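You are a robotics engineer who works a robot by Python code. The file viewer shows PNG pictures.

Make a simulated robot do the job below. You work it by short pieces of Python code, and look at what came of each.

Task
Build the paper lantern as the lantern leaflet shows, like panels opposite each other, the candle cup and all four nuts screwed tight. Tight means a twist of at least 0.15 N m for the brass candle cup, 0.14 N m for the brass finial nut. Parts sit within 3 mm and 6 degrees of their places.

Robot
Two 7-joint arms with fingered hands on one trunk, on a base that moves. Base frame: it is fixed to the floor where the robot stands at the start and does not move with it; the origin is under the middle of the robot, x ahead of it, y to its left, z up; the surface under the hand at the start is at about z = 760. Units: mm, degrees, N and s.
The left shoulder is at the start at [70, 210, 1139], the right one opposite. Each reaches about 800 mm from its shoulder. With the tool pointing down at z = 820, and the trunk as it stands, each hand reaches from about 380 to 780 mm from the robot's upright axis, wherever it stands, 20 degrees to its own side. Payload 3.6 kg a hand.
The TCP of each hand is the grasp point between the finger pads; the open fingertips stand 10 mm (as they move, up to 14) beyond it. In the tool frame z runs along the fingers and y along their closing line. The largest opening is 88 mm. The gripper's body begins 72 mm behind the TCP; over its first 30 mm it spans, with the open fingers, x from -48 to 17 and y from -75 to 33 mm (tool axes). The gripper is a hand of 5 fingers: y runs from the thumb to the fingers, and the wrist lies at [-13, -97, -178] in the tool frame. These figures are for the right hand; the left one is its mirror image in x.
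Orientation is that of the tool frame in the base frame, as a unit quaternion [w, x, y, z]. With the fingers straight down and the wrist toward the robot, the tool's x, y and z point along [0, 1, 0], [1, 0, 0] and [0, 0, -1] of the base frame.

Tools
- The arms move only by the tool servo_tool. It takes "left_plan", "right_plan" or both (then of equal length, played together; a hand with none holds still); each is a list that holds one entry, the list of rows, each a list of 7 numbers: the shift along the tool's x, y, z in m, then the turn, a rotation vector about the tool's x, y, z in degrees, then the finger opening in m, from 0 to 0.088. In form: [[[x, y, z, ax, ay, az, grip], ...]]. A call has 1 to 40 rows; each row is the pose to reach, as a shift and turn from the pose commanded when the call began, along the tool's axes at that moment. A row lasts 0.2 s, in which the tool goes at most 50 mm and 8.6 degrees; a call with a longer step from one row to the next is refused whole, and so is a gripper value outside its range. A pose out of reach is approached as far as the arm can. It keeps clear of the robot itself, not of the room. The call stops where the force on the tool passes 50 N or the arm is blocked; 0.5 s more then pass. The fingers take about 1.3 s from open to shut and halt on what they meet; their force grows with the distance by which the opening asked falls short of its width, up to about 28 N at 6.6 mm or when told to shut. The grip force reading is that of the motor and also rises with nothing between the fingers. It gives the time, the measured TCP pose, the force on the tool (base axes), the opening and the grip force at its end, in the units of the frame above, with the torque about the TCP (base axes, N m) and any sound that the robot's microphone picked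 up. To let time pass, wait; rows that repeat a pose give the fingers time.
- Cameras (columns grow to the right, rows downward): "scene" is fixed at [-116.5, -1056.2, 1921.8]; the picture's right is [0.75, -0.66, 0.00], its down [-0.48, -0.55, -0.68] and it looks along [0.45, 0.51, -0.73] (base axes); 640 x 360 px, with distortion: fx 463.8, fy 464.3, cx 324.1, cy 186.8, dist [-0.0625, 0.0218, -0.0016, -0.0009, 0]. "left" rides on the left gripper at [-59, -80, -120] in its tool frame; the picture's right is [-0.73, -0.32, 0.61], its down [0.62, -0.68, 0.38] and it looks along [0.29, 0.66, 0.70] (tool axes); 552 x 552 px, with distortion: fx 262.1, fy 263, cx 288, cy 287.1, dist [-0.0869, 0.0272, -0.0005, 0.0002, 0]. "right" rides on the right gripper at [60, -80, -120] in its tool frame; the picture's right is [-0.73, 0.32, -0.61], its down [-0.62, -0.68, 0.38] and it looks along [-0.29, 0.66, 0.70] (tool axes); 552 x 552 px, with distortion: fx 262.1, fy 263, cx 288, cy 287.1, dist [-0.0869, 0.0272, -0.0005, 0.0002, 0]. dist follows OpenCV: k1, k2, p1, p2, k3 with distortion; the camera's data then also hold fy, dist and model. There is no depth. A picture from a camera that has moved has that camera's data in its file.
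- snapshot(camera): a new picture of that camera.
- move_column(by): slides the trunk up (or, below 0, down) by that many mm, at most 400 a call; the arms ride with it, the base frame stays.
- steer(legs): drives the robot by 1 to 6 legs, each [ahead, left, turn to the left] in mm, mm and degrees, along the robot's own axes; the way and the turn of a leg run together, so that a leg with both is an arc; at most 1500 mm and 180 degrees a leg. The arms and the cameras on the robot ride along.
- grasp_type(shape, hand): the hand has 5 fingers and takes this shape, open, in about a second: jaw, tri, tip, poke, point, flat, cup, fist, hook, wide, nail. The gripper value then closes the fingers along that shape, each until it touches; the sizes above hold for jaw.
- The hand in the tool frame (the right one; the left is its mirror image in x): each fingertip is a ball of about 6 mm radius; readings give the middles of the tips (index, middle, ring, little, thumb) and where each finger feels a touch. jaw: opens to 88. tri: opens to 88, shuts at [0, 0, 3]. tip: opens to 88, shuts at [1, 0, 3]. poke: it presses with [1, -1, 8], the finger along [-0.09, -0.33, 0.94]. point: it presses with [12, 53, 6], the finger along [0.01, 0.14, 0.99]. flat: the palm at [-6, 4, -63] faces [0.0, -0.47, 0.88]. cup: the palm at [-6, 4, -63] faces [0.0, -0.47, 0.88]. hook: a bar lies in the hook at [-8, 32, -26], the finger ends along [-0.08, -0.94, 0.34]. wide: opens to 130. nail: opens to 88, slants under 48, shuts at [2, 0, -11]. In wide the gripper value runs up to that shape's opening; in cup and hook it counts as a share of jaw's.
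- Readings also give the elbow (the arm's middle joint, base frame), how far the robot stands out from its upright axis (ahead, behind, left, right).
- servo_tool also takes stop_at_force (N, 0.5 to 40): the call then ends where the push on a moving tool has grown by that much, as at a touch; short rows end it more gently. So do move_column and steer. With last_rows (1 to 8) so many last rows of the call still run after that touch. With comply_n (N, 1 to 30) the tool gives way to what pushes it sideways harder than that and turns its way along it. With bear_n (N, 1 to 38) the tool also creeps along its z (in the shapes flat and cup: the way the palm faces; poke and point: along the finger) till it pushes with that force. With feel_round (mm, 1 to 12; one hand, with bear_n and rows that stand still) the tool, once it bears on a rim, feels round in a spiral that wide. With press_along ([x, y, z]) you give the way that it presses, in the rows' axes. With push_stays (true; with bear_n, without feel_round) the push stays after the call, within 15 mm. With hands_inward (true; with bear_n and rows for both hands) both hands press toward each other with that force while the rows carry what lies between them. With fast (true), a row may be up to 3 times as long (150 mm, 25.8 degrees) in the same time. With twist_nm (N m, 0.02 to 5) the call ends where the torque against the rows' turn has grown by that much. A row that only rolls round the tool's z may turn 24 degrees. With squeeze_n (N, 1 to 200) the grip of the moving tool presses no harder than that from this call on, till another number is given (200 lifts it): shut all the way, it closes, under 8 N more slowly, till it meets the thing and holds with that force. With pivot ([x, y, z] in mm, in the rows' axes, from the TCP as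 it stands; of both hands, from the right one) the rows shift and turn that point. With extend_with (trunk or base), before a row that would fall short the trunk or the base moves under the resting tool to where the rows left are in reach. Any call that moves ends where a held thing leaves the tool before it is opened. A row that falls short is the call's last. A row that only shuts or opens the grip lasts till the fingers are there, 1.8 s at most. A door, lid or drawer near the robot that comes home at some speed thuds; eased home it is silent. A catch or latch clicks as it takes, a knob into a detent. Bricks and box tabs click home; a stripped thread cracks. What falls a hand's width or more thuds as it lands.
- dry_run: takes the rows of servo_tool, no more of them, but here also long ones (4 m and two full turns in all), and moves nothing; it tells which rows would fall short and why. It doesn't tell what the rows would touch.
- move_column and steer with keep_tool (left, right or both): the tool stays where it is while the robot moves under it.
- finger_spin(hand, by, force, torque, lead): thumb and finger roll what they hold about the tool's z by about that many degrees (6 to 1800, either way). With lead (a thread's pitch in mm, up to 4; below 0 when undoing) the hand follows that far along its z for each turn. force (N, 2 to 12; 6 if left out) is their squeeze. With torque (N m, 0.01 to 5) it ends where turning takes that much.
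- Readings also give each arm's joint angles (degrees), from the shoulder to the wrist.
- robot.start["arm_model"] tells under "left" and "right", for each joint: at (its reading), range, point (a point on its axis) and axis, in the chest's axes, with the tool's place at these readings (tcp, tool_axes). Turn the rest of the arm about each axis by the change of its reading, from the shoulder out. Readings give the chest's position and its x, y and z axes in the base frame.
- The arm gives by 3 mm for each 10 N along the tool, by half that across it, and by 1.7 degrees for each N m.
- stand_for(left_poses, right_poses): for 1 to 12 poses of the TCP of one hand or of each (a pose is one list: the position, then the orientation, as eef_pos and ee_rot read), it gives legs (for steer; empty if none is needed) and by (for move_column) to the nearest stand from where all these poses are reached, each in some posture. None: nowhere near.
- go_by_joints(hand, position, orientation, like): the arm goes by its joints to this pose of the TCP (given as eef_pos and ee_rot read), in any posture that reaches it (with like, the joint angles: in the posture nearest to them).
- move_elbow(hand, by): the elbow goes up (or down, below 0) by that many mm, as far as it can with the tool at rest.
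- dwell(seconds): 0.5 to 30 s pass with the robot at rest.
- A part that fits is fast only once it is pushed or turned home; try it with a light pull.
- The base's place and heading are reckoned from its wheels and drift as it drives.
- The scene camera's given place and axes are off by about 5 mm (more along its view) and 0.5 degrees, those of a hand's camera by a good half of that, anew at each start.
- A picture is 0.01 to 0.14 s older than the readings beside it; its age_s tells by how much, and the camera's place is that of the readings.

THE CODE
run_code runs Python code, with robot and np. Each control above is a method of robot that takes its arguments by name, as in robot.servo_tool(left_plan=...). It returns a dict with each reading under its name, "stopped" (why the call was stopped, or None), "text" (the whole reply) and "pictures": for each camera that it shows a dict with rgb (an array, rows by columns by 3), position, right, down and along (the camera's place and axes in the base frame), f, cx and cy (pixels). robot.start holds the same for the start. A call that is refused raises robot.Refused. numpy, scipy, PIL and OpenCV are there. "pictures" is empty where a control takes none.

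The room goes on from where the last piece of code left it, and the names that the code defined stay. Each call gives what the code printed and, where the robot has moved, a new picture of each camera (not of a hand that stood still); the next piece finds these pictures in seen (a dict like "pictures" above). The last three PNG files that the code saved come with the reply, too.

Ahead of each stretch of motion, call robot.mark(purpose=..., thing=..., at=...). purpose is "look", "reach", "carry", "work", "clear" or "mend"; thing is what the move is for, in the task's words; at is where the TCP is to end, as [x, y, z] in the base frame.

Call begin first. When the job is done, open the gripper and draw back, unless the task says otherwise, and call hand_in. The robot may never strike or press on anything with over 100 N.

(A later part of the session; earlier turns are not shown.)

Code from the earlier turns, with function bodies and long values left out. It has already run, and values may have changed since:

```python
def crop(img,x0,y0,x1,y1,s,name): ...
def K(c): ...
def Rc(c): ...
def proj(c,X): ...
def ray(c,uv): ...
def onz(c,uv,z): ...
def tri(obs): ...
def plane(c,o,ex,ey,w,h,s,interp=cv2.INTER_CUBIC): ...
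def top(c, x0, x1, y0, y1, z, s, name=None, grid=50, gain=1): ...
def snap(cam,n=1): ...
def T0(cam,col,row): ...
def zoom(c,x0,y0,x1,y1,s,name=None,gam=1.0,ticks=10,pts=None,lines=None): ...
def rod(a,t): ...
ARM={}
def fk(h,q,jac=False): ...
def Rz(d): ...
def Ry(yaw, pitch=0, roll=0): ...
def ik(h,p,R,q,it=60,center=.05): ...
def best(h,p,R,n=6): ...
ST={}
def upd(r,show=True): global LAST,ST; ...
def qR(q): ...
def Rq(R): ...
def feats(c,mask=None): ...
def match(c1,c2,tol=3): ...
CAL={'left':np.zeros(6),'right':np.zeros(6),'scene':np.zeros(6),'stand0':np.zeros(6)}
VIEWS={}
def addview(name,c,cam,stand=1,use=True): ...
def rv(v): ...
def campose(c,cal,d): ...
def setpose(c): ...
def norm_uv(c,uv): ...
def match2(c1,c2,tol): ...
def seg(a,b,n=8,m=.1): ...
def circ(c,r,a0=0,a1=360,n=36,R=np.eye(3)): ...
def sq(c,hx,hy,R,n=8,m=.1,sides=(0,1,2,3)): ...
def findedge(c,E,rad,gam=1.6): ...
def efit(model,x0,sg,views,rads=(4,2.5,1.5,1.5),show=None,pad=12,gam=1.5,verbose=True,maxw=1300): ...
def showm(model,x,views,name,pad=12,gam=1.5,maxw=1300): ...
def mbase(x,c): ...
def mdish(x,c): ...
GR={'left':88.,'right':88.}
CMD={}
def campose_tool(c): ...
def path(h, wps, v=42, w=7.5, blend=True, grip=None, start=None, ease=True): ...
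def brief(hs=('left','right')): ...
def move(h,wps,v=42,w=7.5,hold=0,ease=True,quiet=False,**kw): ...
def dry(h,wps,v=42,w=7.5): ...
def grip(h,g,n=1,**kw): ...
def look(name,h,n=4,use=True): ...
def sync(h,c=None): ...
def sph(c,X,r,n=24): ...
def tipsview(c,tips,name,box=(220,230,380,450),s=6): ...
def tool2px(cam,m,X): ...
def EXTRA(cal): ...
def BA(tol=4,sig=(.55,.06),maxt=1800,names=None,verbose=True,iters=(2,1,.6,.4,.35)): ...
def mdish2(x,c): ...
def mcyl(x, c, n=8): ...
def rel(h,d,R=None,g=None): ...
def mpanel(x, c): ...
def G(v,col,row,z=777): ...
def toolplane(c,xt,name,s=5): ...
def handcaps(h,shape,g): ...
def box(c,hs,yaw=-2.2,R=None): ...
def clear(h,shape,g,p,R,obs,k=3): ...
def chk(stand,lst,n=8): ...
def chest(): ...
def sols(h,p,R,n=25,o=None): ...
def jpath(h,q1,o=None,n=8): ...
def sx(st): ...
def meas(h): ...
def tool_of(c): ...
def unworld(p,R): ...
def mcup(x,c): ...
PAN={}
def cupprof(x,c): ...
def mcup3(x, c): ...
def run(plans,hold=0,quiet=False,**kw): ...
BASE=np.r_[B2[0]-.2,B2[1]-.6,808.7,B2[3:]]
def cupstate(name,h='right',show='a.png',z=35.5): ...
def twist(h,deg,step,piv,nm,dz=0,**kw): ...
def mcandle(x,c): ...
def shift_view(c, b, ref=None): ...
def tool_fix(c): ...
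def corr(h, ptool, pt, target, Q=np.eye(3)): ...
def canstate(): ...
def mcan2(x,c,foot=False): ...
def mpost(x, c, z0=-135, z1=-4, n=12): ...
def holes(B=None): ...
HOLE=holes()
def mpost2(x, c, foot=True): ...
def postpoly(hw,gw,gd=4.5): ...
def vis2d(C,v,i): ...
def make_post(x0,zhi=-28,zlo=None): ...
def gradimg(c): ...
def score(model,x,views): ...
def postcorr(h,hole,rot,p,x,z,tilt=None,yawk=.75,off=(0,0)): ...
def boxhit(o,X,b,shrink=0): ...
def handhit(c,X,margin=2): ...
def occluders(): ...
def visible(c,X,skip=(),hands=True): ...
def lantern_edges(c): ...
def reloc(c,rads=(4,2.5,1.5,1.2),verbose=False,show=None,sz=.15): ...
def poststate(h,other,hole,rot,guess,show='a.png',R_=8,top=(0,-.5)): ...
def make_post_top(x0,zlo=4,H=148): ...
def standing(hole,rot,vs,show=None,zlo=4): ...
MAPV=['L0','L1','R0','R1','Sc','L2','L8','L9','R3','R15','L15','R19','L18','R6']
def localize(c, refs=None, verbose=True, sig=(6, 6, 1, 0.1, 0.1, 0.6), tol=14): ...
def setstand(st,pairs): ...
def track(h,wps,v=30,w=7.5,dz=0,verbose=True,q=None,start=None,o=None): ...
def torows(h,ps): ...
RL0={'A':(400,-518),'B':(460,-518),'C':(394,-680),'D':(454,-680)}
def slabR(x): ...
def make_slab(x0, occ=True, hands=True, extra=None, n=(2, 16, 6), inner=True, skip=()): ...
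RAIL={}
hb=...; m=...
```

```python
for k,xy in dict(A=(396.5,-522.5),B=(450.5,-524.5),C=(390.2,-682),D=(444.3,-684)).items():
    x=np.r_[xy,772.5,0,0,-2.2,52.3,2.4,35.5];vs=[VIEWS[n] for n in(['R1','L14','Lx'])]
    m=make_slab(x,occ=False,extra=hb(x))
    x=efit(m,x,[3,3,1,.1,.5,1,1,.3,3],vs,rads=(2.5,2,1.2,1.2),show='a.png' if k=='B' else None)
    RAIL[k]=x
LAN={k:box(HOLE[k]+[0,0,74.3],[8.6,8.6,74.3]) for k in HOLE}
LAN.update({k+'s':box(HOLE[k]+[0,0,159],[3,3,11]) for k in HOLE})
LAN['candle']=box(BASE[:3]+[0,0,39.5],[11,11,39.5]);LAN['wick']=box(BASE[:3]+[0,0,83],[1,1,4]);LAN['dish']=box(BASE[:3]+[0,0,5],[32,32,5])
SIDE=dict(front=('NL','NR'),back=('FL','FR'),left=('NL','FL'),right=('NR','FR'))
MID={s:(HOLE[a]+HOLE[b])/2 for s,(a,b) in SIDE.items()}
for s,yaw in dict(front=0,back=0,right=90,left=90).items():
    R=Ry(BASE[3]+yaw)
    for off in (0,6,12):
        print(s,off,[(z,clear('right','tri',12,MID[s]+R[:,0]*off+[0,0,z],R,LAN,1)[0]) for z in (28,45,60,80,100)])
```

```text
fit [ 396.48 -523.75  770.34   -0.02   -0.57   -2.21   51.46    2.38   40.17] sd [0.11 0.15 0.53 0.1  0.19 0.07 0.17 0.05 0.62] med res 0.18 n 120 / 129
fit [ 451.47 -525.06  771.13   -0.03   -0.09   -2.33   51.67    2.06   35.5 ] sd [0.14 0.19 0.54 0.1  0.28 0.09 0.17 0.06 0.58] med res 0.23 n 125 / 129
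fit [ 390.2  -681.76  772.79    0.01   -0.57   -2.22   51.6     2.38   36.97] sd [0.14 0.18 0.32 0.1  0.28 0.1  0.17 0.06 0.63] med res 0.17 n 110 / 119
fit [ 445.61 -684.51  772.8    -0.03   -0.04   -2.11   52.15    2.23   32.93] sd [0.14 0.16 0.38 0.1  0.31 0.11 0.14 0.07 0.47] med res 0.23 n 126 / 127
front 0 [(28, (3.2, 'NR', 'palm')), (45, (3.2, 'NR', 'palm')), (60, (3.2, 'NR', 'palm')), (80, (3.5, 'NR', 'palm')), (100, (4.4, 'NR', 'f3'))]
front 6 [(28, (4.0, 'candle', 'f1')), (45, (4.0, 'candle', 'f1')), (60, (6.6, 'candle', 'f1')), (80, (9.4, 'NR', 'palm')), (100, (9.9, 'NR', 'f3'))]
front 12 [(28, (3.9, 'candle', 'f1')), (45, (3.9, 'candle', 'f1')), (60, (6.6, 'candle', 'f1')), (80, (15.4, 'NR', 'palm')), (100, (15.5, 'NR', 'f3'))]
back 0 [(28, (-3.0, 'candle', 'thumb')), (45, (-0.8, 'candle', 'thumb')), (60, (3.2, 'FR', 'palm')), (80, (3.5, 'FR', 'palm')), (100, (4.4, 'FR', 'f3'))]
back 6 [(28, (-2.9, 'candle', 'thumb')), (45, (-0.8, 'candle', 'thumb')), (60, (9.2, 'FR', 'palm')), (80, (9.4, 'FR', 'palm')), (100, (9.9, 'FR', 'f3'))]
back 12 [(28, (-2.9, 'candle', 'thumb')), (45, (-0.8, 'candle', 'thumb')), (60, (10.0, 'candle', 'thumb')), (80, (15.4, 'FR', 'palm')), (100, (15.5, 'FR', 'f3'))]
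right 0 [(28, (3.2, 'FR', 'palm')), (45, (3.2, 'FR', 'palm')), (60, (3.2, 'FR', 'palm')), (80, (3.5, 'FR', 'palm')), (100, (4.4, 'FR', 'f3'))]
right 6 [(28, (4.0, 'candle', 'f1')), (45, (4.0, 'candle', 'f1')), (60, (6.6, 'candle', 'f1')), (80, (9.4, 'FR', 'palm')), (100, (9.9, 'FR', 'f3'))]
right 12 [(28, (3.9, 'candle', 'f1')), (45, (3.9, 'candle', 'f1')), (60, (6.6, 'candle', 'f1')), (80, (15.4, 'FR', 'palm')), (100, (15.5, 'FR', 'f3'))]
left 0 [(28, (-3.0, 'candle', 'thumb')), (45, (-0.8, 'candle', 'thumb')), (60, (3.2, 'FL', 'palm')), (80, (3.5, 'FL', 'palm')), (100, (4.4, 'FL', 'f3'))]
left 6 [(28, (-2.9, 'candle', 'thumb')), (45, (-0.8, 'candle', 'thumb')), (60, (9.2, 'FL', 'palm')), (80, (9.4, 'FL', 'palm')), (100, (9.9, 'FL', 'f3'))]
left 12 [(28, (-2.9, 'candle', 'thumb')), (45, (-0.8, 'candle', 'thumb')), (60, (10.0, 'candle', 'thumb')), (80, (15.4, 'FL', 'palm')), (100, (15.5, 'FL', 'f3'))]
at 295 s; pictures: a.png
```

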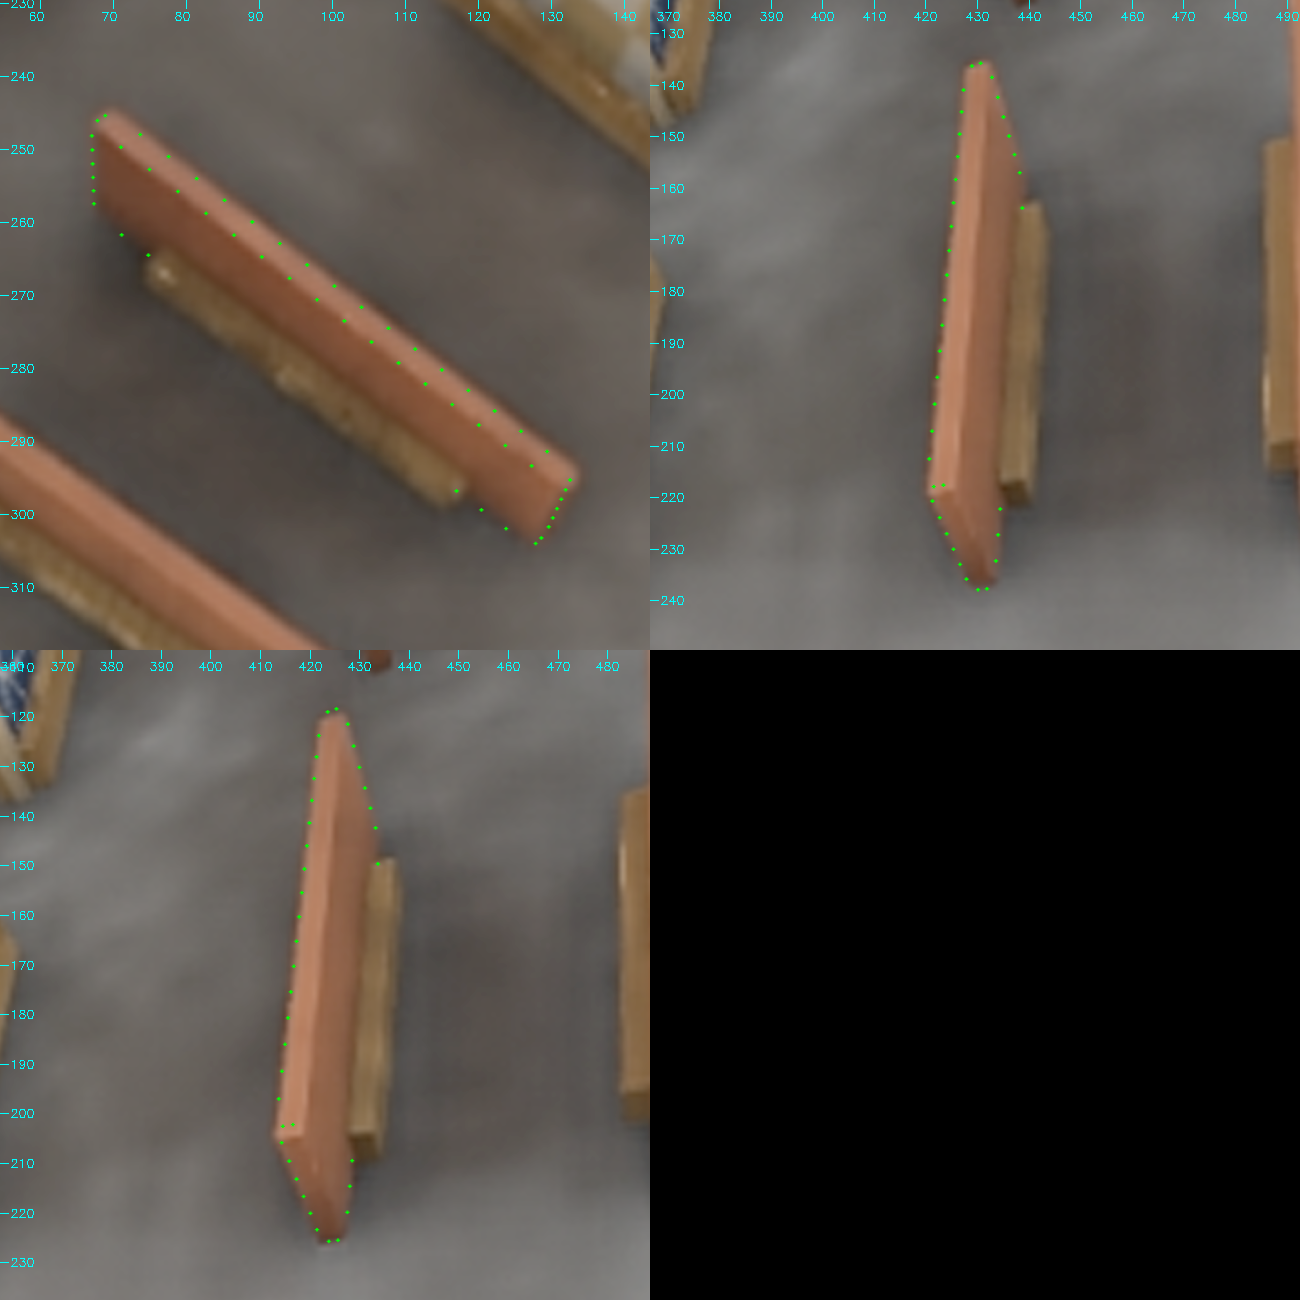

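```python
import time
print(ARM['right']['rng'].T)
Y0=BASE[3]
def seqtest(h,o,poses,q=None,verbose=False):
    oc=np.array([o[0]+3,o[1],o[3]],float);Q=Rz(o[2]);q=np.array(ST[h+'_joint angles']) if q is None else q;out=[]
    for nm,p,R in poses:
        q,err,mg,pts=ik(h,Q.T@(np.array(p)-oc),Q.T@R,q,30,center=.06)
        if nm: out.append((nm,int(mg) if err<2 else -int(err)))
        if verbose: print(nm,np.round(q).astype(int),round(err,1),np.round(Q@pts[3]+oc))
    return out
def P_(xy,z,yaw): return np.r_[xy[:2],z],Ry(Y0+yaw)
poses=[('',*P_(MID['right'],1000,45)),('',*P_(RAIL['A'],950,0))]
for k in 'ABDC': poses.append((k,*P_(RAIL[k],801,0)))
for k in ['Bn','Bf','Yf','Yn']: poses.append((k,*P_(PAN[k],878,0)))
for s,yaw in dict(front=0,back=0).items():
    poses+=[(s[0]+'hi',*P_(MID[s],1075,yaw)),(s[0]+'lo',*P_(MID[s],840,yaw))]
poses+=[('',*P_(MID['right'],1000,45))]
for s,yaw in dict(right=90,left=90).items():
    poses+=[(s[0]+'hi',*P_(MID[s],1075,yaw)),(s[0]+'lo',*P_(MID[s],840,yaw))]
t0=time.time()
for o in [(13,-241,30,1360),(13,-241,30,1280),(13,-241,15,1300),(13,-241,0,1300),(-30,-330,0,1300),(20,-330,0,1300),(20,-330,0,1230),(20,-330,0,1360),(20,-330,15,1300),(20,-400,15,1300),(40,-400,0,1300),(40,-280,0,1300)]:
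    r_=seqtest('right',o,poses);print(o,min(a[1] for a in r_),' '.join('%s:%d'%a for a in r_))
print(time.time()-t0)
```

```text
[[ -66.  -23. -147.    2. -164.  -81. -172.]
 [ 170.  147.  147.  144.  164.   81.  172.]]
(13, -241, 30, 1360) -37 A:25 B:34 D:14 C:7 Bn:6 Bf:46 Yf:60 Yn:45 fhi:-37 flo:10 bhi:6 blo:26 rhi:26 rlo:43 lhi:23 llo:49
(13, -241, 30, 1280) -68 A:25 B:30 D:-6 C:-8 Bn:23 Bf:32 Yf:30 Yn:24 fhi:-68 flo:15 bhi:1 blo:0 rhi:11 rlo:-11 lhi:4 llo:1
(13, -241, 15, 1300) -40 A:30 B:37 D:31 C:18 Bn:58 Bf:56 Yf:42 Yn:39 fhi:-40 flo:6 bhi:4 blo:20 rhi:23 rlo:42 lhi:23 llo:42
(13, -241, 0, 1300) 6 A:35 B:38 D:59 C:50 Bn:56 Bf:40 Yf:42 Yn:35 fhi:6 flo:9 bhi:10 blo:23 rhi:20 rlo:32 lhi:21 llo:34
(-30, -330, 0, 1300) 9 A:24 B:29 D:51 C:45 Bn:44 Bf:37 Yf:38 Yn:27 fhi:9 flo:10 bhi:12 blo:25 rhi:21 rlo:30 lhi:21 llo:29
(20, -330, 0, 1300) 3 A:21 B:25 D:47 C:38 Bn:42 Bf:44 Yf:30 Yn:22 fhi:8 flo:3 bhi:11 blo:18 rhi:26 rlo:37 lhi:23 llo:36
(20, -330, 0, 1230) 2 A:13 B:17 D:34 C:25 Bn:35 Bf:35 Yf:23 Yn:16 fhi:11 flo:2 bhi:12 blo:14 rhi:21 rlo:34 lhi:20 llo:34
(20, -330, 0, 1360) 5 A:28 B:33 D:55 C:52 Bn:50 Bf:46 Yf:40 Yn:29 fhi:5 flo:9 bhi:9 blo:26 rhi:30 rlo:37 lhi:25 llo:31
(20, -330, 15, 1300) 0 A:22 B:25 D:42 C:35 Bn:43 Bf:46 Yf:27 Yn:22 fhi:3 flo:0 bhi:6 blo:14 rhi:27 rlo:47 lhi:25 llo:43
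(20, -400, 15, 1300) 0 A:7 B:14 D:35 C:29 Bn:37 Bf:41 Yf:23 Yn:14 fhi:7 flo:0 bhi:8 blo:12 rhi:30 rlo:47 lhi:25 llo:43
(40, -400, 0, 1300) 0 A:9 B:14 D:37 C:30 Bn:32 Bf:37 Yf:23 Yn:13 fhi:9 flo:0 bhi:11 blo:15 rhi:30 rlo:40 lhi:24 llo:28
(40, -280, 0, 1300) 3 A:27 B:31 D:49 C:41 Bn:50 Bf:48 Yf:33 Yn:27 fhi:6 flo:3 bhi:9 blo:18 rhi:25 rlo:37 lhi:23 llo:37
3.4864399433135986
at 295 s; pictures: none, as the robot has not moved
```

```python
lp=[('',*P_(np.array([500,-100]),1000,-30)),('lid',*P_(np.array([600,-55]),845,0)),('lidtop',*P_(BASE,1010,0)),('lidhi',*P_(BASE,1050,0)),('n1',*P_(np.array([700,65]),790,0)),('n2',*P_(np.array([450,40]),790,0)),('n3',*P_(np.array([445,-65]),790,0)),('NL',*P_(HOLE['NL'],985,-30)),('FL',*P_(HOLE['FL'],985,-30)),('obs',*P_(np.array([456,-150]),1050,-62))]
res=[]
for bx in(-90,-50,-15,13):
  for by in(-190,-241,-290):
    for hd in(-15,-7,0):
      for ch in(1240,1300,1360):
        o=(bx,by,hd,ch);r_=seqtest('right',o,poses);l_=seqtest('left',o,lp);res.append((min(a[1] for a in r_),o,r_,l_))
res.sort(key=lambda a:-a[0])
for m_,o,r_,l_ in res[:24]: print(o,m_,' '.join('%s:%d'%a for a in r_),'|',' '.join('%s:%d'%a for a in l_))
seqtest('right',(-50,-241,0,1300),poses,verbose=True);
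```

```text
(-50, -290, 0, 1240) 10 A:26 B:29 D:52 C:42 Bn:41 Bf:30 Yf:34 Yn:26 fhi:10 flo:10 bhi:13 blo:23 rhi:13 rlo:25 lhi:16 llo:28 | lid:38 lidtop:11 lidhi:13 n1:-53 n2:-127 n3:-149 NL:-160 FL:-82 obs:-159
(-15, -241, -7, 1240) 10 A:31 B:33 D:55 C:46 Bn:42 Bf:19 Yf:36 Yn:29 fhi:11 flo:10 bhi:14 blo:23 rhi:12 rlo:24 lhi:16 llo:27 | lid:31 lidtop:10 lidhi:12 n1:9 n2:35 n3:22 NL:12 FL:24 obs:22
(13, -241, -15, 1240) 10 A:29 B:31 D:52 C:46 Bn:39 Bf:18 Yf:36 Yn:28 fhi:13 flo:10 bhi:15 blo:23 rhi:12 rlo:23 lhi:16 llo:26 | lid:30 lidtop:8 lidhi:10 n1:39 n2:27 n3:20 NL:10 FL:21 obs:10
(-15, -290, -7, 1300) 9 A:30 B:33 D:55 C:51 Bn:46 Bf:9 Yf:41 Yn:31 fhi:10 flo:12 bhi:13 blo:27 rhi:18 rlo:27 lhi:19 llo:27 | lid:42 lidtop:8 lidhi:10 n1:-37 n2:50 n3:35 NL:11 FL:24 obs:24
(13, -190, -7, 1240) 9 A:30 B:39 D:60 C:50 Bn:46 Bf:19 Yf:37 Yn:33 fhi:9 flo:11 bhi:13 blo:23 rhi:11 rlo:24 lhi:16 llo:28 | lid:24 lidtop:9 lidhi:11 n1:40 n2:28 n3:12 NL:14 FL:23 obs:18
(-15, -241, 0, 1240) 8 A:28 B:34 D:53 C:43 Bn:45 Bf:39 Yf:34 Yn:29 fhi:8 flo:8 bhi:12 blo:21 rhi:13 rlo:27 lhi:17 llo:30 | lid:31 lidtop:11 lidhi:12 n1:-18 n2:-158 n3:-172 NL:-167 FL:-93 obs:-188
(-15, -290, -7, 1240) 8 A:23 B:26 D:49 C:40 Bn:38 Bf:39 Yf:32 Yn:24 fhi:12 flo:8 bhi:14 blo:22 rhi:15 rlo:26 lhi:17 llo:28 | lid:36 lidtop:10 lidhi:11 n1:-32 n2:39 n3:28 NL:13 FL:24 obs:23
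(-15, -290, 0, 1300) 8 A:29 B:33 D:57 C:48 Bn:49 Bf:37 Yf:39 Yn:30 fhi:8 flo:9 bhi:11 blo:24 rhi:21 rlo:31 lhi:21 llo:33 | lid:42 lidtop:10 lidhi:11 n1:-59 n2:41 n3:36 NL:16 FL:28 obs:30
(13, -241, -7, 1300) 8 A:35 B:38 D:62 C:53 Bn:52 Bf:22 Yf:42 Yn:34 fhi:8 flo:11 bhi:12 blo:25 rhi:18 rlo:28 lhi:20 llo:31 | lid:34 lidtop:8 lidhi:10 n1:-6 n2:-162 n3:-178 NL:-196 FL:-124 obs:-219
(13, -290, -15, 1240) 8 A:22 B:25 D:46 C:40 Bn:36 Bf:38 Yf:32 Yn:23 fhi:13 flo:8 bhi:15 blo:21 rhi:15 rlo:25 lhi:17 llo:25 | lid:37 lidtop:7 lidhi:8 n1:45 n2:31 n3:23 NL:5 FL:21 obs:11
(13, -290, -7, 1300) 8 A:28 B:31 D:54 C:46 Bn:46 Bf:40 Yf:37 Yn:28 fhi:9 flo:8 bhi:12 blo:23 rhi:21 rlo:30 lhi:21 llo:32 | lid:40 lidtop:7 lidhi:9 n1:-17 n2:46 n3:33 NL:9 FL:23 obs:18
(13, -241, -7, 1240) 7 A:27 B:31 D:52 C:42 Bn:42 Bf:40 Yf:33 Yn:27 fhi:10 flo:7 bhi:13 blo:20 rhi:14 rlo:27 lhi:18 llo:30 | lid:29 lidtop:10 lidhi:11 n1:41 n2:30 n3:20 NL:13 FL:23 obs:16
(-15, -290, 0, 1240) 6 A:23 B:26 D:46 C:36 Bn:41 Bf:40 Yf:30 Yn:23 fhi:10 flo:6 bhi:12 blo:19 rhi:16 rlo:29 lhi:18 llo:31 | lid:35 lidtop:11 lidhi:13 n1:-40 n2:33 n3:21 NL:12 FL:24 obs:26
(13, -241, 0, 1300) 6 A:35 B:38 D:59 C:50 Bn:56 Bf:40 Yf:42 Yn:35 fhi:6 flo:9 bhi:10 blo:23 rhi:20 rlo:32 lhi:21 llo:34 | lid:35 lidtop:9 lidhi:10 n1:-23 n2:-208 n3:-166 NL:-253 FL:-164 obs:-311
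(13, -290, 0, 1300) 6 A:27 B:31 D:52 C:44 Bn:48 Bf:48 Yf:35 Yn:27 fhi:7 flo:6 bhi:10 blo:21 rhi:23 rlo:34 lhi:22 llo:35 | lid:39 lidtop:9 lidhi:11 n1:-36 n2:49 n3:33 NL:11 FL:24 obs:23
(13, -241, 0, 1240) 5 A:23 B:32 D:48 C:39 Bn:46 Bf:40 Yf:31 Yn:27 fhi:7 flo:5 bhi:11 blo:18 rhi:15 rlo:30 lhi:18 llo:33 | lid:29 lidtop:10 lidhi:12 n1:22 n2:34 n3:20 NL:12 FL:24 obs:22
(13, -290, -7, 1240) 5 A:22 B:24 D:45 C:35 Bn:38 Bf:39 Yf:29 Yn:22 fhi:12 flo:5 bhi:13 blo:18 rhi:17 rlo:29 lhi:19 llo:31 | lid:34 lidtop:9 lidhi:11 n1:31 n2:34 n3:27 NL:11 FL:23 obs:16
(13, -190, 0, 1240) 4 A:27 B:36 D:57 C:48 Bn:50 Bf:38 Yf:37 Yn:34 fhi:4 flo:9 bhi:10 blo:22 rhi:11 rlo:28 lhi:16 llo:32 | lid:25 lidtop:9 lidhi:11 n1:31 n2:30 n3:13 NL:14 FL:24 obs:24
(13, -290, 0, 1360) 4 A:34 B:38 D:62 C:57 Bn:57 Bf:32 Yf:46 Yn:35 fhi:4 flo:12 bhi:8 blo:28 rhi:28 rlo:35 lhi:25 llo:36 | lid:47 lidtop:8 lidhi:8 n1:-64 n2:40 n3:32 NL:2 FL:15 obs:23
(13, -290, 0, 1240) 3 A:21 B:25 D:41 C:32 Bn:41 Bf:39 Yf:27 Yn:21 fhi:10 flo:3 bhi:12 blo:16 rhi:19 rlo:33 lhi:20 llo:34 | lid:33 lidtop:10 lidhi:13 n1:-6 n2:-168 n3:-183 NL:-202 FL:-124 obs:-224
(-15, -290, -15, 1240) -4 A:24 B:27 D:46 C:45 Bn:37 Bf:-4 Yf:31 Yn:27 fhi:14 flo:11 bhi:15 blo:23 rhi:12 rlo:22 lhi:15 llo:19 | lid:38 lidtop:8 lidhi:9 n1:26 n2:36 n3:28 NL:10 FL:23 obs:17
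(13, -290, -7, 1360) -4 A:36 B:39 D:61 C:59 Bn:54 Bf:-4 Yf:39 Yn:37 fhi:7 flo:15 bhi:10 blo:29 rhi:25 rlo:30 lhi:23 llo:24 | lid:47 lidtop:7 lidhi:7 n1:-54 n2:31 n3:27 NL:11 FL:23 obs:22
(13, -241, 0, 1360) -5 A:41 B:45 D:67 C:64 Bn:54 Bf:-5 Yf:49 Yn:42 fhi:4 flo:16 bhi:9 blo:30 rhi:25 rlo:32 lhi:24 llo:35 | lid:43 lidtop:8 lidhi:8 n1:-56 n2:37 n3:30 NL:2 FL:14 obs:22
(-50, -241, 0, 1240) -7 A:33 B:35 D:58 C:49 Bn:44 Bf:-7 Yf:39 Yn:32 fhi:9 flo:12 bhi:13 blo:25 rhi:11 rlo:23 lhi:15 llo:27 | lid:34 lidtop:11 lidhi:13 n1:-46 n2:40 n3:26 NL:17 FL:27 obs:26
 [ 78  51 -96 100  73 -40  12] 0.0 [ 231. -670. 1253.]
 [ 54  73 -86 123  27 -54  74] 0.0 [ 117. -735. 1235.]
A [ 34  59 -81  99   7 -42  82] 0.0 [ 128. -696. 1150.]
B [ 36  52 -76  88  17 -39  70] 0.0 [ 151. -675. 1136.]
D [ 41  62 -83  71  44 -14  45] 0.0 [ 134. -708. 1177.]
C [ 24  69 -68  83  26 -17  59] 0.0 [  86. -726. 1183.]
Bn [ 55  56 -81  60  75 -26  13] 0.0 [ 185. -687. 1192.]
Bf [ 64  38 -89  31  95 -23  -7] 31.7 [ 254. -615. 1186.]
Yf [ 64  25 -86  33  70 -31  20] 0.0 [ 283. -552. 1175.]
Yn [ 62  48 -93  78  40 -38  60] 0.0 [ 221. -657. 1193.]
fhi [ 102   38 -113  122   51  -72   97] 0.0 [ 277. -615. 1345.]
flo [  57   33 -101   97   16  -64   94] 0.0 [ 247. -590. 1146.]
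bhi [ 90  32 -99  94  54 -67  74] 0.0 [ 296. -589. 1299.]
blo [ 58  22 -92  67  28 -49  75] 0.0 [ 272. -537. 1145.]
 [ 74  51 -91 100  71 -42  10] 0.0 [ 227. -670. 1241.]
rhi [ 81  45 -84  83 114 -66 -58] 0.0 [ 254. -647. 1266.]
rlo [ 53  29 -74  53 106 -57 -83] 0.0 [ 249. -576. 1137.]
lhi [ 79  30 -81  80 105 -63 -44] 0.0 [ 296. -579. 1251.]
llo [ 54  16 -75  49  98 -53 -72] 0.0 [ 270. -507. 1128.]
at 295 s; pictures: none, as the robot has not moved
```

```python
cl=VIEWS['L21'];pt,Rt=tool_of(cl)
CT={}
for h,n in(('left','L21'),('right','R23')):
    c=VIEWS[n];pt,Rt=tool_of(c);CT[h]=(Rt.T@(c['position']-pt),Rc(c)@Rt)
def fakecam(h,p,R):
    c=dict(VIEWS['L21' if h=='left' else 'R23']);M=CT[h][1]@R.T;c.update(position=p+R@CT[h][0],right=M[0],down=M[1],along=M[2]);return c
def caphit(o,X,S,margin=3):
    d=X-o;L=np.linalg.norm(d,axis=1);d=d/L[:,None];v=S[:,:3]-o;t=d@v.T
    return ((t>0)&(t<L[:,None]-4)&(((v*v).sum(1)-t*t)<(S[:,3]+margin)**2)).any(1)
def capsw(h,shape,g,p,R,excl=()):
    S,nm=handcaps(h,shape,g);k=np.array([n not in excl for n in nm]);return np.c_[p+S[k,:3]@R.T,S[k,3]]
RS=np.vstack([capsw('right','tri',14,MID[s]+Ry(Y0+y)[:,0]*12+[0,0,z],Ry(Y0+y)) for s,y in dict(front=0,back=0,left=90,right=90).items() for z in(30,100,180,230,270,300)])
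TG=np.array([HOLE[k]+[0,0,z] for k in HOLE for z in(0,148,190)]+[BASE[:3]+Rz(Y0)@[a*78,b*78,0] for a in(-1,1) for b in(-1,1)])
TOPS=np.array([HOLE[k]+[0,0,148] for k in HOLE])
rs2=np.random.default_rng(0);cand=[]
for i in range(30000):
    p=np.array([rs2.uniform(280,560),rs2.uniform(-260,-50),rs2.uniform(930,1130)]);e=[rs2.uniform(-80,20),rs2.uniform(-20,20),0];R=Ry(*e)
    c=fakecam('left',p,R);d=np.linalg.norm(TOPS-c['position'],axis=1)
    if d.mean()>290 or c['position'][2]<1060: continue
    dd=TG-c['position']
    if (dd@c['along']/np.linalg.norm(dd,axis=1)).min()<.62: continue
    uv=proj(c,TG)
    if uv.min()<25 or uv.max()>527: continue
    if caphit(c['position'],TG,capsw('left','tri',34,p,R,('cam','wrist')),6).any(): continue
    S=capsw('left','tri',34,p,R);cl_=(np.linalg.norm(S[:,None,:3]-RS[None,::2,:3],axis=2)-S[:,3,None]-RS[None,::2,3]).min()
    if cl_<50: continue
    cand.append((d.mean(),p,e,c['position'],cl_))
cand.sort(key=lambda a:a[0]);print(len(cand))
for d,p,e,cp,cl_ in cand[:25]:
    r_=seqtest('left',(13,-241,-7,1300),[('',np.array([456,-131,1050]),Ry(-62)),('m',p,Ry(*e))])
    print(int(d),np.round(p),np.round(e),np.round(cp),int(cl_),r_)
```

```text
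1
285 [ 544. -159.  958.] [-73.   7.   0.] [ 463.  -83. 1063.] 51 [('m', 42)]
at 295 s; pictures: none, as the robot has not moved
```

```python
TG=np.array([HOLE[k]+[0,0,z] for k in HOLE for z in(0,148,185)])
cand=[]
for i in range(60000):
    cp=np.array([rs2.uniform(230,560),rs2.uniform(-280,-50),rs2.uniform(1030,1180)]);d=np.linalg.norm(TOPS-cp,axis=1)
    if d.mean()>300: continue
    az=np.degrees(np.arctan2(BASE[1]-cp[1],BASE[0]-cp[0]))
    e=[az+rs2.uniform(-30,45),rs2.uniform(-15,35),rs2.uniform(-20,20)];R=Ry(*e);p=cp-R@CT['left'][0]
    c=fakecam('left',p,R);dd=TG-cp
    if (dd@c['along']/np.linalg.norm(dd,axis=1)).min()<.62: continue
    uv=proj(c,TG)
    if uv.min()<25 or uv.max()>527: continue
    if caphit(c['position'],TG,capsw('left','tri',34,p,R,('cam','wrist')),6).any(): continue
    S=capsw('left','tri',34,p,R);cl_=(np.linalg.norm(S[:,None,:3]-RS[None,::2,:3],axis=2)-S[:,3,None]-RS[None,::2,3]).min()
    if cl_<45: continue
    cand.append((d.mean(),p,e,c['position'],cl_))
cand.sort(key=lambda a:a[0]);print(len(cand))
for d,p,e,cp,cl_ in cand[:40]:
    r_=seqtest('left',(13,-241,-7,1300),[('',np.array([456,-131,1050]),Ry(-62)),('m',p,Ry(*e))])
    print(int(d),np.round(p),np.round(e),np.round(cp),int(cl_),r_)
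```

```text
233
249 [ 594. -216.  963.] [-84.  -0.  -5.] [ 540. -140. 1085.] 49 [('m', 22)]
260 [ 584. -203.  946.] [-73.  15. -14.] [ 525. -104. 1047.] 51 [('m', 27)]
261 [ 574. -186.  955.] [-71.  -5. -16.] [ 531. -127. 1090.] 53 [('m', 20)]
263 [ 577. -192.  934.] [-75.   5. -19.] [ 538. -106. 1055.] 53 [('m', 19)]
263 [ 584. -206.  992.] [-76.  -7.  -8.] [ 530. -151. 1125.] 48 [('m', 20)]
265 [ 558. -177.  941.] [-74.  -5. -20.] [ 526. -113. 1076.] 45 [('m', 18)]
265 [ 603. -224.  994.] [-82.   6.  -6.] [ 546. -137. 1108.] 45 [('m', 22)]
267 [ 562. -178.  937.] [-71.   8. -11.] [ 499.  -95. 1050.] 48 [('m', 33)]
269 [ 574. -178.  933.] [-78.   9.  -4.] [ 506.  -90. 1038.] 50 [('m', 33)]
269 [ 572. -191.  949.] [-67.  15. -18.] [ 511.  -94. 1051.] 51 [('m', 30)]
269 [ 588. -206.  975.] [-86.  10.  -3.] [ 530. -109. 1078.] 45 [('m', 25)]
269 [ 538. -175.  967.] [-59.  20.  -2.] [ 432. -101. 1049.] 46 [('m', 40)]
270 [ 607. -204.  960.] [-91.  15.   5.] [ 541.  -96. 1047.] 59 [('m', 27)]
270 [ 610. -217. 1009.] [-86.  -7.   1.] [ 547. -153. 1134.] 46 [('m', 20)]
271 [ 587. -216.  991.] [-74.   3. -19.] [ 546. -135. 1116.] 50 [('m', 18)]
272 [ 559. -185.  957.] [-57.  22. -18.] [ 477.  -89. 1044.] 49 [('m', 43)]
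272 [ 537. -177.  999.] [-51.  -7. -11.] [ 469. -145. 1133.] 45 [('m', 29)]
272 [ 582. -193.  977.] [-87. -12. -17.] [ 559. -140. 1119.] 48 [('m', 8)]
273 [ 575. -198. 1010.] [-68.  -9.  -9.] [ 517. -156. 1146.] 47 [('m', 21)]
273 [ 566. -181.  984.] [-60.   0. -13.] [ 500. -123. 1111.] 55 [('m', 31)]
273 [ 439. -163.  948.] [-33.  -7. -19.] [ 376. -141. 1087.] 49 [('m', 24)]
274 [ 586. -198.  948.] [-91.   6. -13.] [ 559. -102. 1065.] 46 [('m', 10)]
274 [ 557. -176.  992.] [-67.   8.   4.] [ 460. -112. 1093.] 45 [('m', 43)]
274 [ 595. -190.  940.] [-101.    1.   -1.] [ 557.  -98. 1057.] 45 [('m', 15)]
274 [ 602. -194.  967.] [-77.   7. -11.] [ 547. -108. 1082.] 69 [('m', 22)]
275 [ 605. -216.  974.] [-82.  19. -13.] [ 559. -103. 1066.] 61 [('m', 15)]
275 [ 549. -177.  984.] [-58.  -4. -17.] [ 494. -126. 1118.] 49 [('m', 28)]
275 [ 505. -153.  956.] [-54.  -8. -18.] [ 453. -113. 1094.] 52 [('m', 32)]
276 [ 576. -195.  947.] [-84.   8. -19.] [ 549.  -97. 1063.] 46 [('m', 11)]
276 [ 508. -168.  994.] [-39.  -1. -13.] [ 427. -139. 1121.] 47 [('m', 32)]
276 [ 573. -177.  984.] [-66.  -3. -10.] [ 511. -121. 1114.] 61 [('m', 27)]
276 [ 606. -207.  958.] [-97.  16.   3.] [ 558.  -91. 1046.] 55 [('m', 17)]
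277 [ 434. -173.  948.] [-27.   4. -19.] [ 347. -145. 1071.] 45 [('m', 18)]
277 [ 539. -160.  952.] [-58.   3. -16.] [ 473.  -97. 1075.] 57 [('m', 38)]
278 [ 402. -191.  963.] [-15.   8. -11.] [ 299. -197. 1076.] 46 [('m', 6)]
278 [ 583. -179.  971.] [-80.   5.  -1.] [ 513.  -98. 1081.] 57 [('m', 30)]
278 [ 590. -187.  960.] [-80.  15.  -4.] [ 523.  -86. 1055.] 62 [('m', 29)]
279 [ 585. -211.  985.] [-79.  13. -18.] [ 548. -109. 1093.] 47 [('m', 16)]
279 [ 584. -176.  953.] [-80.  -3. -17.] [ 552. -106. 1086.] 61 [('m', 13)]
279 [ 599. -205. 1016.] [-76. -14. -10.] [ 553. -166. 1157.] 56 [('m', 13)]
at 295 s; pictures: none, as the robot has not moved
```

```python
OBSP=(np.array([540,-163,990.]),Ry(-62,5,0))
c=fakecam('left',*OBSP);S=capsw('left','tri',34,*OBSP)
print(c['position'],proj(c,TG).round(),caphit(c['position'],TG,capsw('left','tri',34,*OBSP,('cam','wrist')),6),(np.linalg.norm(S[:,None,:3]-RS[None,::2,:3],axis=2)-S[:,3,None]-RS[None,::2,3]).min())
robot.mark(purpose='reach',thing='rail',at=[390.,-670.,801.])
r=upd(robot.steer(legs=[[0,0,-37.3]],keep_tool='left'))
print(ST['robot x, y, heading'],ST['chest position'])
```

```text
[ 447.05 -108.47 1099.37] [[484. 268.]
 [453. 162.]
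 [438. 116.]
 [462. 192.]
 [429.  82.]
 [416.  40.]
 [379. 291.]
 [314. 222.]
 [289. 196.]
 [377. 223.]
 [323. 147.]
 [303. 121.]] [False False False False False False False False False False False False] 51.13652150295532
time_s: 300.9
left_eef_pos: [455.3, -134.1, 1110.4]
left_ee_rot: [0.001, 0.972, 0.237, 0.0]
left_wrist_force: [-0.6, -0.6, -0.9]
left_moment: [0.0, 0.01, -0.02]
left_width: 33.4
left_gripper_force: 0.1
left_shape: tri
left_fingertips: [[-6.8, 22.9, 2.7], [6.9, 23.0, 2.8], [20.8, -6.0, -46.6], [30.9, -7.1, -52.0], [-0.3, -23.4, 2.5]]
left_joint angles: [76.8, 69.6, -89.8, 127.5, 75.5, -46.2, 5.4]
left_elbow: [275.6, 210.6, 1328.7]
right_eef_pos: [344.5, -696.6, 1001.3]
right_ee_rot: [-0.018, 0.339, 0.941, 0.012]
right_wrist_force: [-0.3, 0.1, 0.0]
right_moment: [-0.03, 0.01, 0.02]
right_width: 32.4
right_gripper_force: 0.1
right_shape: tri
right_fingertips: [[8.1, 22.5, 4.0], [-6.8, 23.5, 3.7], [-20.7, -6.3, -46.8], [-30.0, -6.8, -51.8], [-0.3, -24.2, 2.9]]
right_joint angles: [82.6, 86.9, -116.3, 96.5, 131.6, -40.4, -78.3]
right_elbow: [50.7, -771.4, 1342.2]
trunk travel left (down, up): [-895.0, 45.0]
robot x, y, heading: [11.4, -241.7, -7.8]
stands out: [478.0, 267.0, 551.0, 584.0]
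chest position: [14.6, -245.0, 1358.3]
chest axes: [[0.9906, -0.1367, -0.0018], [0.1367, 0.9906, 0.0006], [0.0017, -0.0008, 1.0]]
[11.4, -241.7, -7.8] [14.6, -245.0, 1358.3]
at 301 s; pictures: scene, right, left
```

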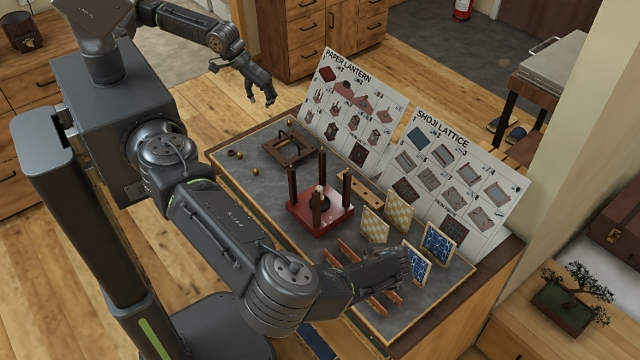

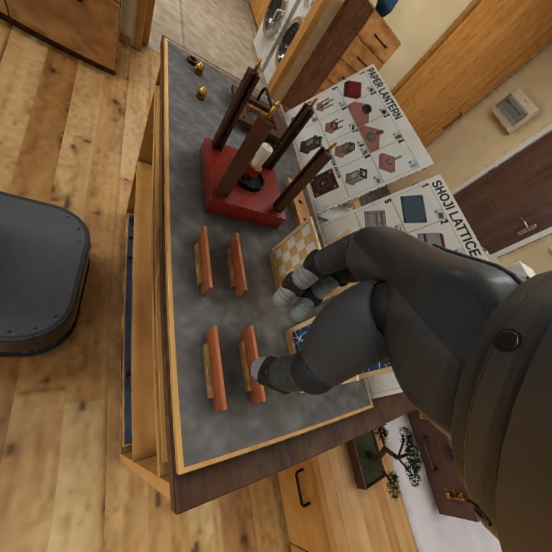

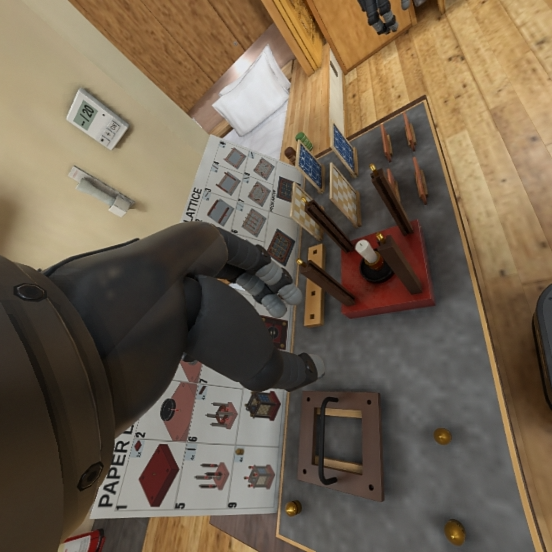

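```python
STAND=4;CAL['stand4']=CAL['stand3'].copy()
for h in GR: sync(h)
cR=look('R24','right');cL=look('L22','left')
a=localize(cR,tol=16);b=localize(cL,tol=16)
a2=localize(cR,refs=MAPV+['L14','L17','R22'],tol=16);b2=localize(cL,refs=MAPV+['L14','L17','R22'],tol=16)
```

```text
R24 122 shift [ 6.45  1.85 -0.23  0.04  0.02  0.74] sd [0.55 0.34 0.48 0.03 0.05 0.03] med 0.21
L22 179 shift [-0.99  3.99  0.54 -0.02 -0.07  0.65] sd [0.28 0.25 0.35 0.01 0.03 0.02] med 0.17
R24 117 shift [ 6.49  1.76 -0.25  0.06  0.03  0.74] sd [0.48 0.32 0.49 0.03 0.05 0.03] med 0.2
L22 190 shift [-1.53  3.83  0.6  -0.   -0.09  0.65] sd [0.3  0.24 0.33 0.01 0.03 0.02] med 0.19
at 301 s; pictures: none, as the robot has not moved
```

```python
setstand(4,[(cR,a2),(cL,b2)])
for n in('R24','L22'): localize(VIEWS[n],tol=8)
r=upd(robot.move_column(by=-60),False)
for h in GR: sync(h)
print(CMD['right'][0],CMD['left'][0])
OFF=11
def railgrip(k,z): 
    R=Ry(RAIL[k][5]);return np.r_[RAIL[k][:2],z]+R[:,0]*OFF,R
p,R=railgrip('C',832)
wr=[(p+[-6,-3,40],Ry(4),22),(p,R,20)]
wl=[(OBSP[0],OBSP[1])]
print(track('right',wr,verbose=False),track('left',wl,verbose=False))
pr=path('right',wr,v=25,w=6);pl=path('left',wl,v=14,w=6);print(len(pr),len(pl))
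```

```text
[ 1.74  0.51 -0.2   0.01 -0.01  0.14]
R24 127 shift [ 0.16 -0.28 -0.41  0.05  0.03  0.05] sd [0.55 0.33 0.49 0.03 0.05 0.03] med 0.19
L22 183 shift [ 0.5   0.46  0.38 -0.02 -0.06 -0.04] sd [0.28 0.25 0.34 0.01 0.03 0.02] med 0.17
[ 346.84 -695.73  940.88] [ 456.53 -132.47 1050.55]
(np.float64(0.0), np.float64(34.6), array([ 15,  70, -56,  98,  26, -26,  51])) (np.float64(0.0), np.float64(19.4), array([ 56,  54, -73, 105,  75, -43,  -9]))
11 9
at 302 s; pictures: scene, right, left
```

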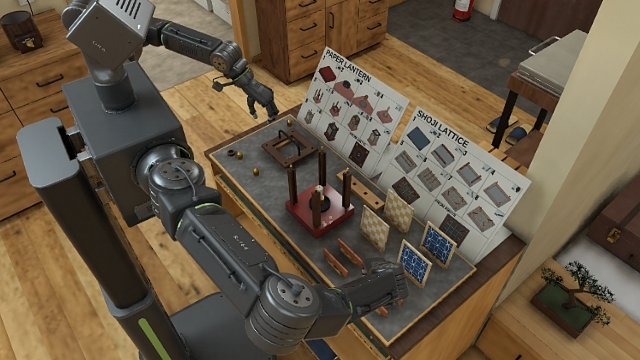

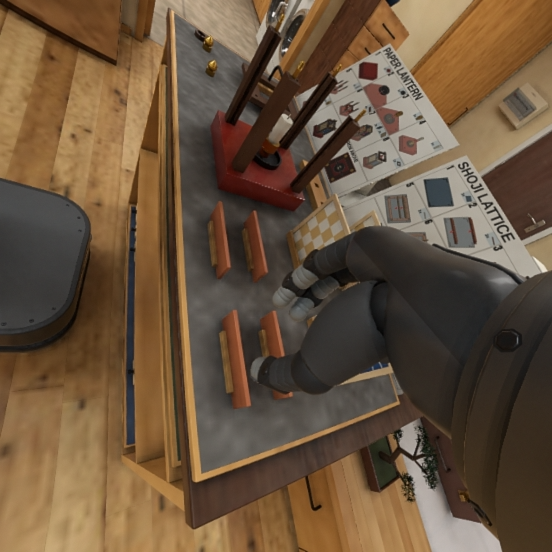

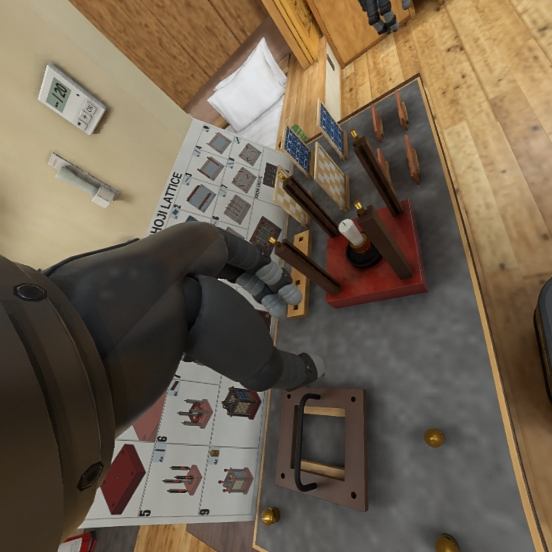

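```python
cR=look('R25','right');cL=look('L23','left')
for k in 'ABCD':
    x=RAIL[k].copy();x[[2,3,4,6,7,8]]=772.5,0,0,52,2.4,35.5
    m=make_slab(x,extra=hb(x),skip=())
    vs=[VIEWS[n] for n in('R24','R25','R1','L14')]
    RAIL[k]=efit(m,x,[3,3,.3,.1,.5,1,1,.3,3],vs,rads=(2,1.2,1.2))
p,R=railgrip('C',832)
wr=[(p+[-6,-3,40],Ry(4),22),(p,R,20)]
robot.mark(purpose='reach',thing='rail',at=list(map(float,railgrip('C',801)[0])))
r=run({'right':path('right',wr,v=25,w=6),'left':path('left',wl,v=12,w=6)})
cR=look('R26','right');cL=look('L24','left')
def slabintool(c,x0,sg=(3,3,1,.3,.5,1,.3,.1,.5),show='a.png',extra=None,R_=3,others=()):
    m=make_slab(x0,extra=extra);C=[]
    for dx in np.arange(-R_,R_+.1,1):
        for dy in np.arange(-R_,R_+.1,1):
            x=x0.copy();x[:2]+=dx,dy;C.append((score(m,x,[c]),x))
    x=max(C,key=lambda a:a[0])[1]
    x=efit(m,x,sg,[c]+list(others),rads=(3,2,1.2,1.2),show=show,pad=20)
    p,R=tool_fix(c) if 'fix' in c else tool_of(c);tp=x[:3]+slabR(x)[:,2]*x[8]
    print('top in tool',R.T@(tp-p),'yaw rel %.2f'%np.degrees(np.arctan2(*(R.T@slabR(x)[:,1])[[1,0]])))
    return x
x=slabintool(cR,RAIL['C'],extra=hb(RAIL['C']))
```

```text
fit [ 396.43 -524.26  772.86   -0.01   -0.44   -2.26   51.25    2.35   36.56] sd [0.16 0.18 0.28 0.1  0.32 0.08 0.18 0.05 0.39] med res 0.18 n 196 / 211
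fit [ 451.14 -526.35  772.59    0.02   -0.13   -2.18   51.65    2.33   35.7 ] sd [0.15 0.18 0.27 0.1  0.31 0.1  0.17 0.05 0.38] med res 0.12 n 183 / 199
fit [ 391.2  -682.87  772.69   -0.02   -1.83   -2.26   52.11    2.34   36.09] sd [0.18 0.15 0.24 0.1  0.31 0.1  0.15 0.05 0.36] med res 0.20 n 185 / 196
fit [ 445.47 -685.03  772.7    -0.02   -1.18   -2.35   51.99    2.29   35.57] sd [0.22 0.13 0.25 0.09 0.37 0.14 0.13 0.07 0.35] med res 0.21 n 142 / 145
t 305.8 stopped: None {}
right pos [ 390.39 -671.11  830.59] dcmd [-1.24  0.77 -1.41] drot [ 0.17 -0.01 -0.36] F [0.4, -0.3, -0.1] M [0.03, 0.0, 0.0] w 20.3 gf 0.1 
   q [47.3, 73.1, -96.3, 98.7, 11.2, -22.5, 77.4] elbow [95.7, -752.5, 1219.0]
left pos [ 538.52 -163.26  988.25] dcmd [-1.48 -0.26 -1.75] drot [ 0.45 -0.2  -0.16] F [-0.2, 0.2, 0.4] M [0.01, -0.05, 0.03] w 33.4 gf 0.1 
   q [69.6, 56.1, -89.8, 105.2, 77.9, -35.3, -5.9] elbow [322.2, 166.5, 1231.9]
  | left joints allow a turn about the tool's z of: [120.0, -70.0]
  | right joints allow a turn about the tool's z of: [130.0, -310.0]
fit [ 390.79 -682.22  772.43   -0.14   -2.37   -2.38   52.11    2.38   35.66] sd [0.54 0.35 0.95 0.28 0.37 0.36 0.3  0.06 0.42] med res 0.09 n 23 / 23
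top in tool [-10.53  -0.4   22.69] yaw rel 0.03
at 306 s; pictures: scene, right, left, a.png
```

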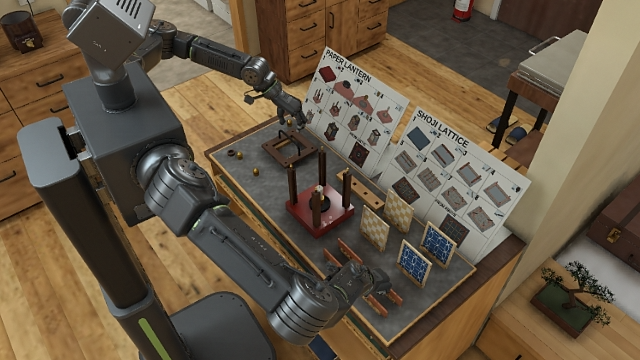

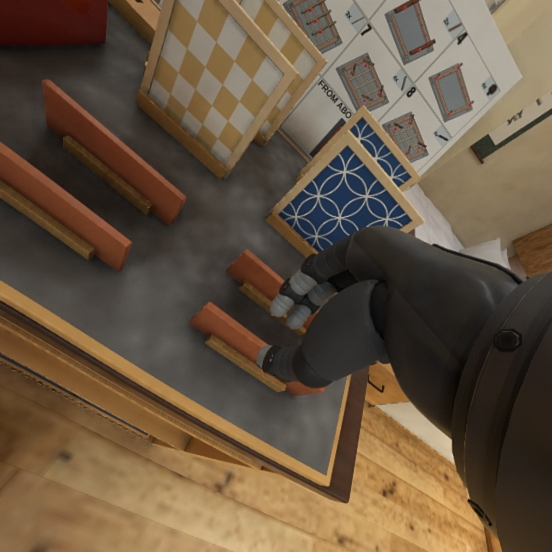

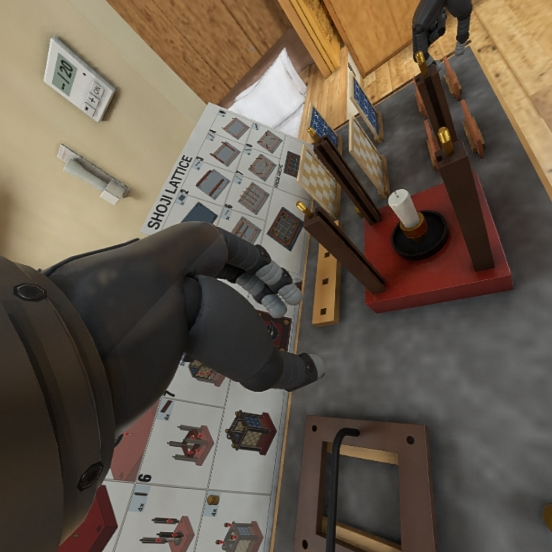

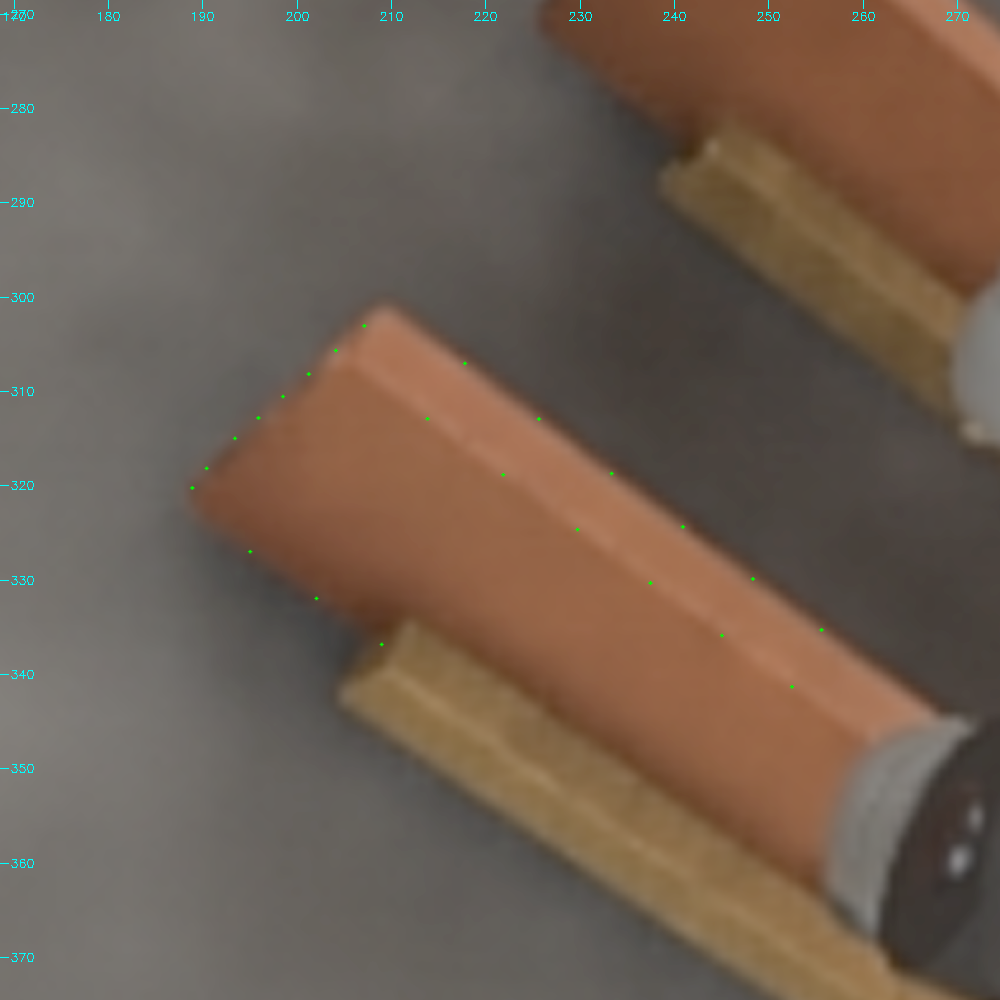

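```python
RAIL['C']=x
r=move('right',[rel('right',[-.6,0,-29.5],g=16)],v=10,stop_at_force=4)
cR=look('tmpr','right',use=False)
x=slabintool(cR,RAIL['C'],extra=hb(RAIL['C']))
```

```text
t 307.5 stopped: None {}
right pos [ 390.79 -671.31  803.39] dcmd [-0.24  0.57  0.89] drot [ 0.17  0.15 -0.36] F [0.2, 0.9, -0.7] M [0.01, -0.05, 0.03] w 16.1 gf 0.0 
   q [42.2, 69.3, -93.4, 93.3, 5.7, -20.7, 81.7] elbow [105.3, -748.1, 1198.3]
  | right joints allow a turn about the tool's z of: [140.0, -310.0]
fit [ 390.32 -683.54  772.12   -0.31   -2.58   -2.49   52.11    2.36   35.31] sd [0.59 0.35 0.93 0.24 0.38 0.34 0.3  0.05 0.39] med res 0.09 n 23 / 24
top in tool [-11.19  -0.77  -5.72] yaw rel 0.07
at 308 s; pictures: scene, right, a.png
```

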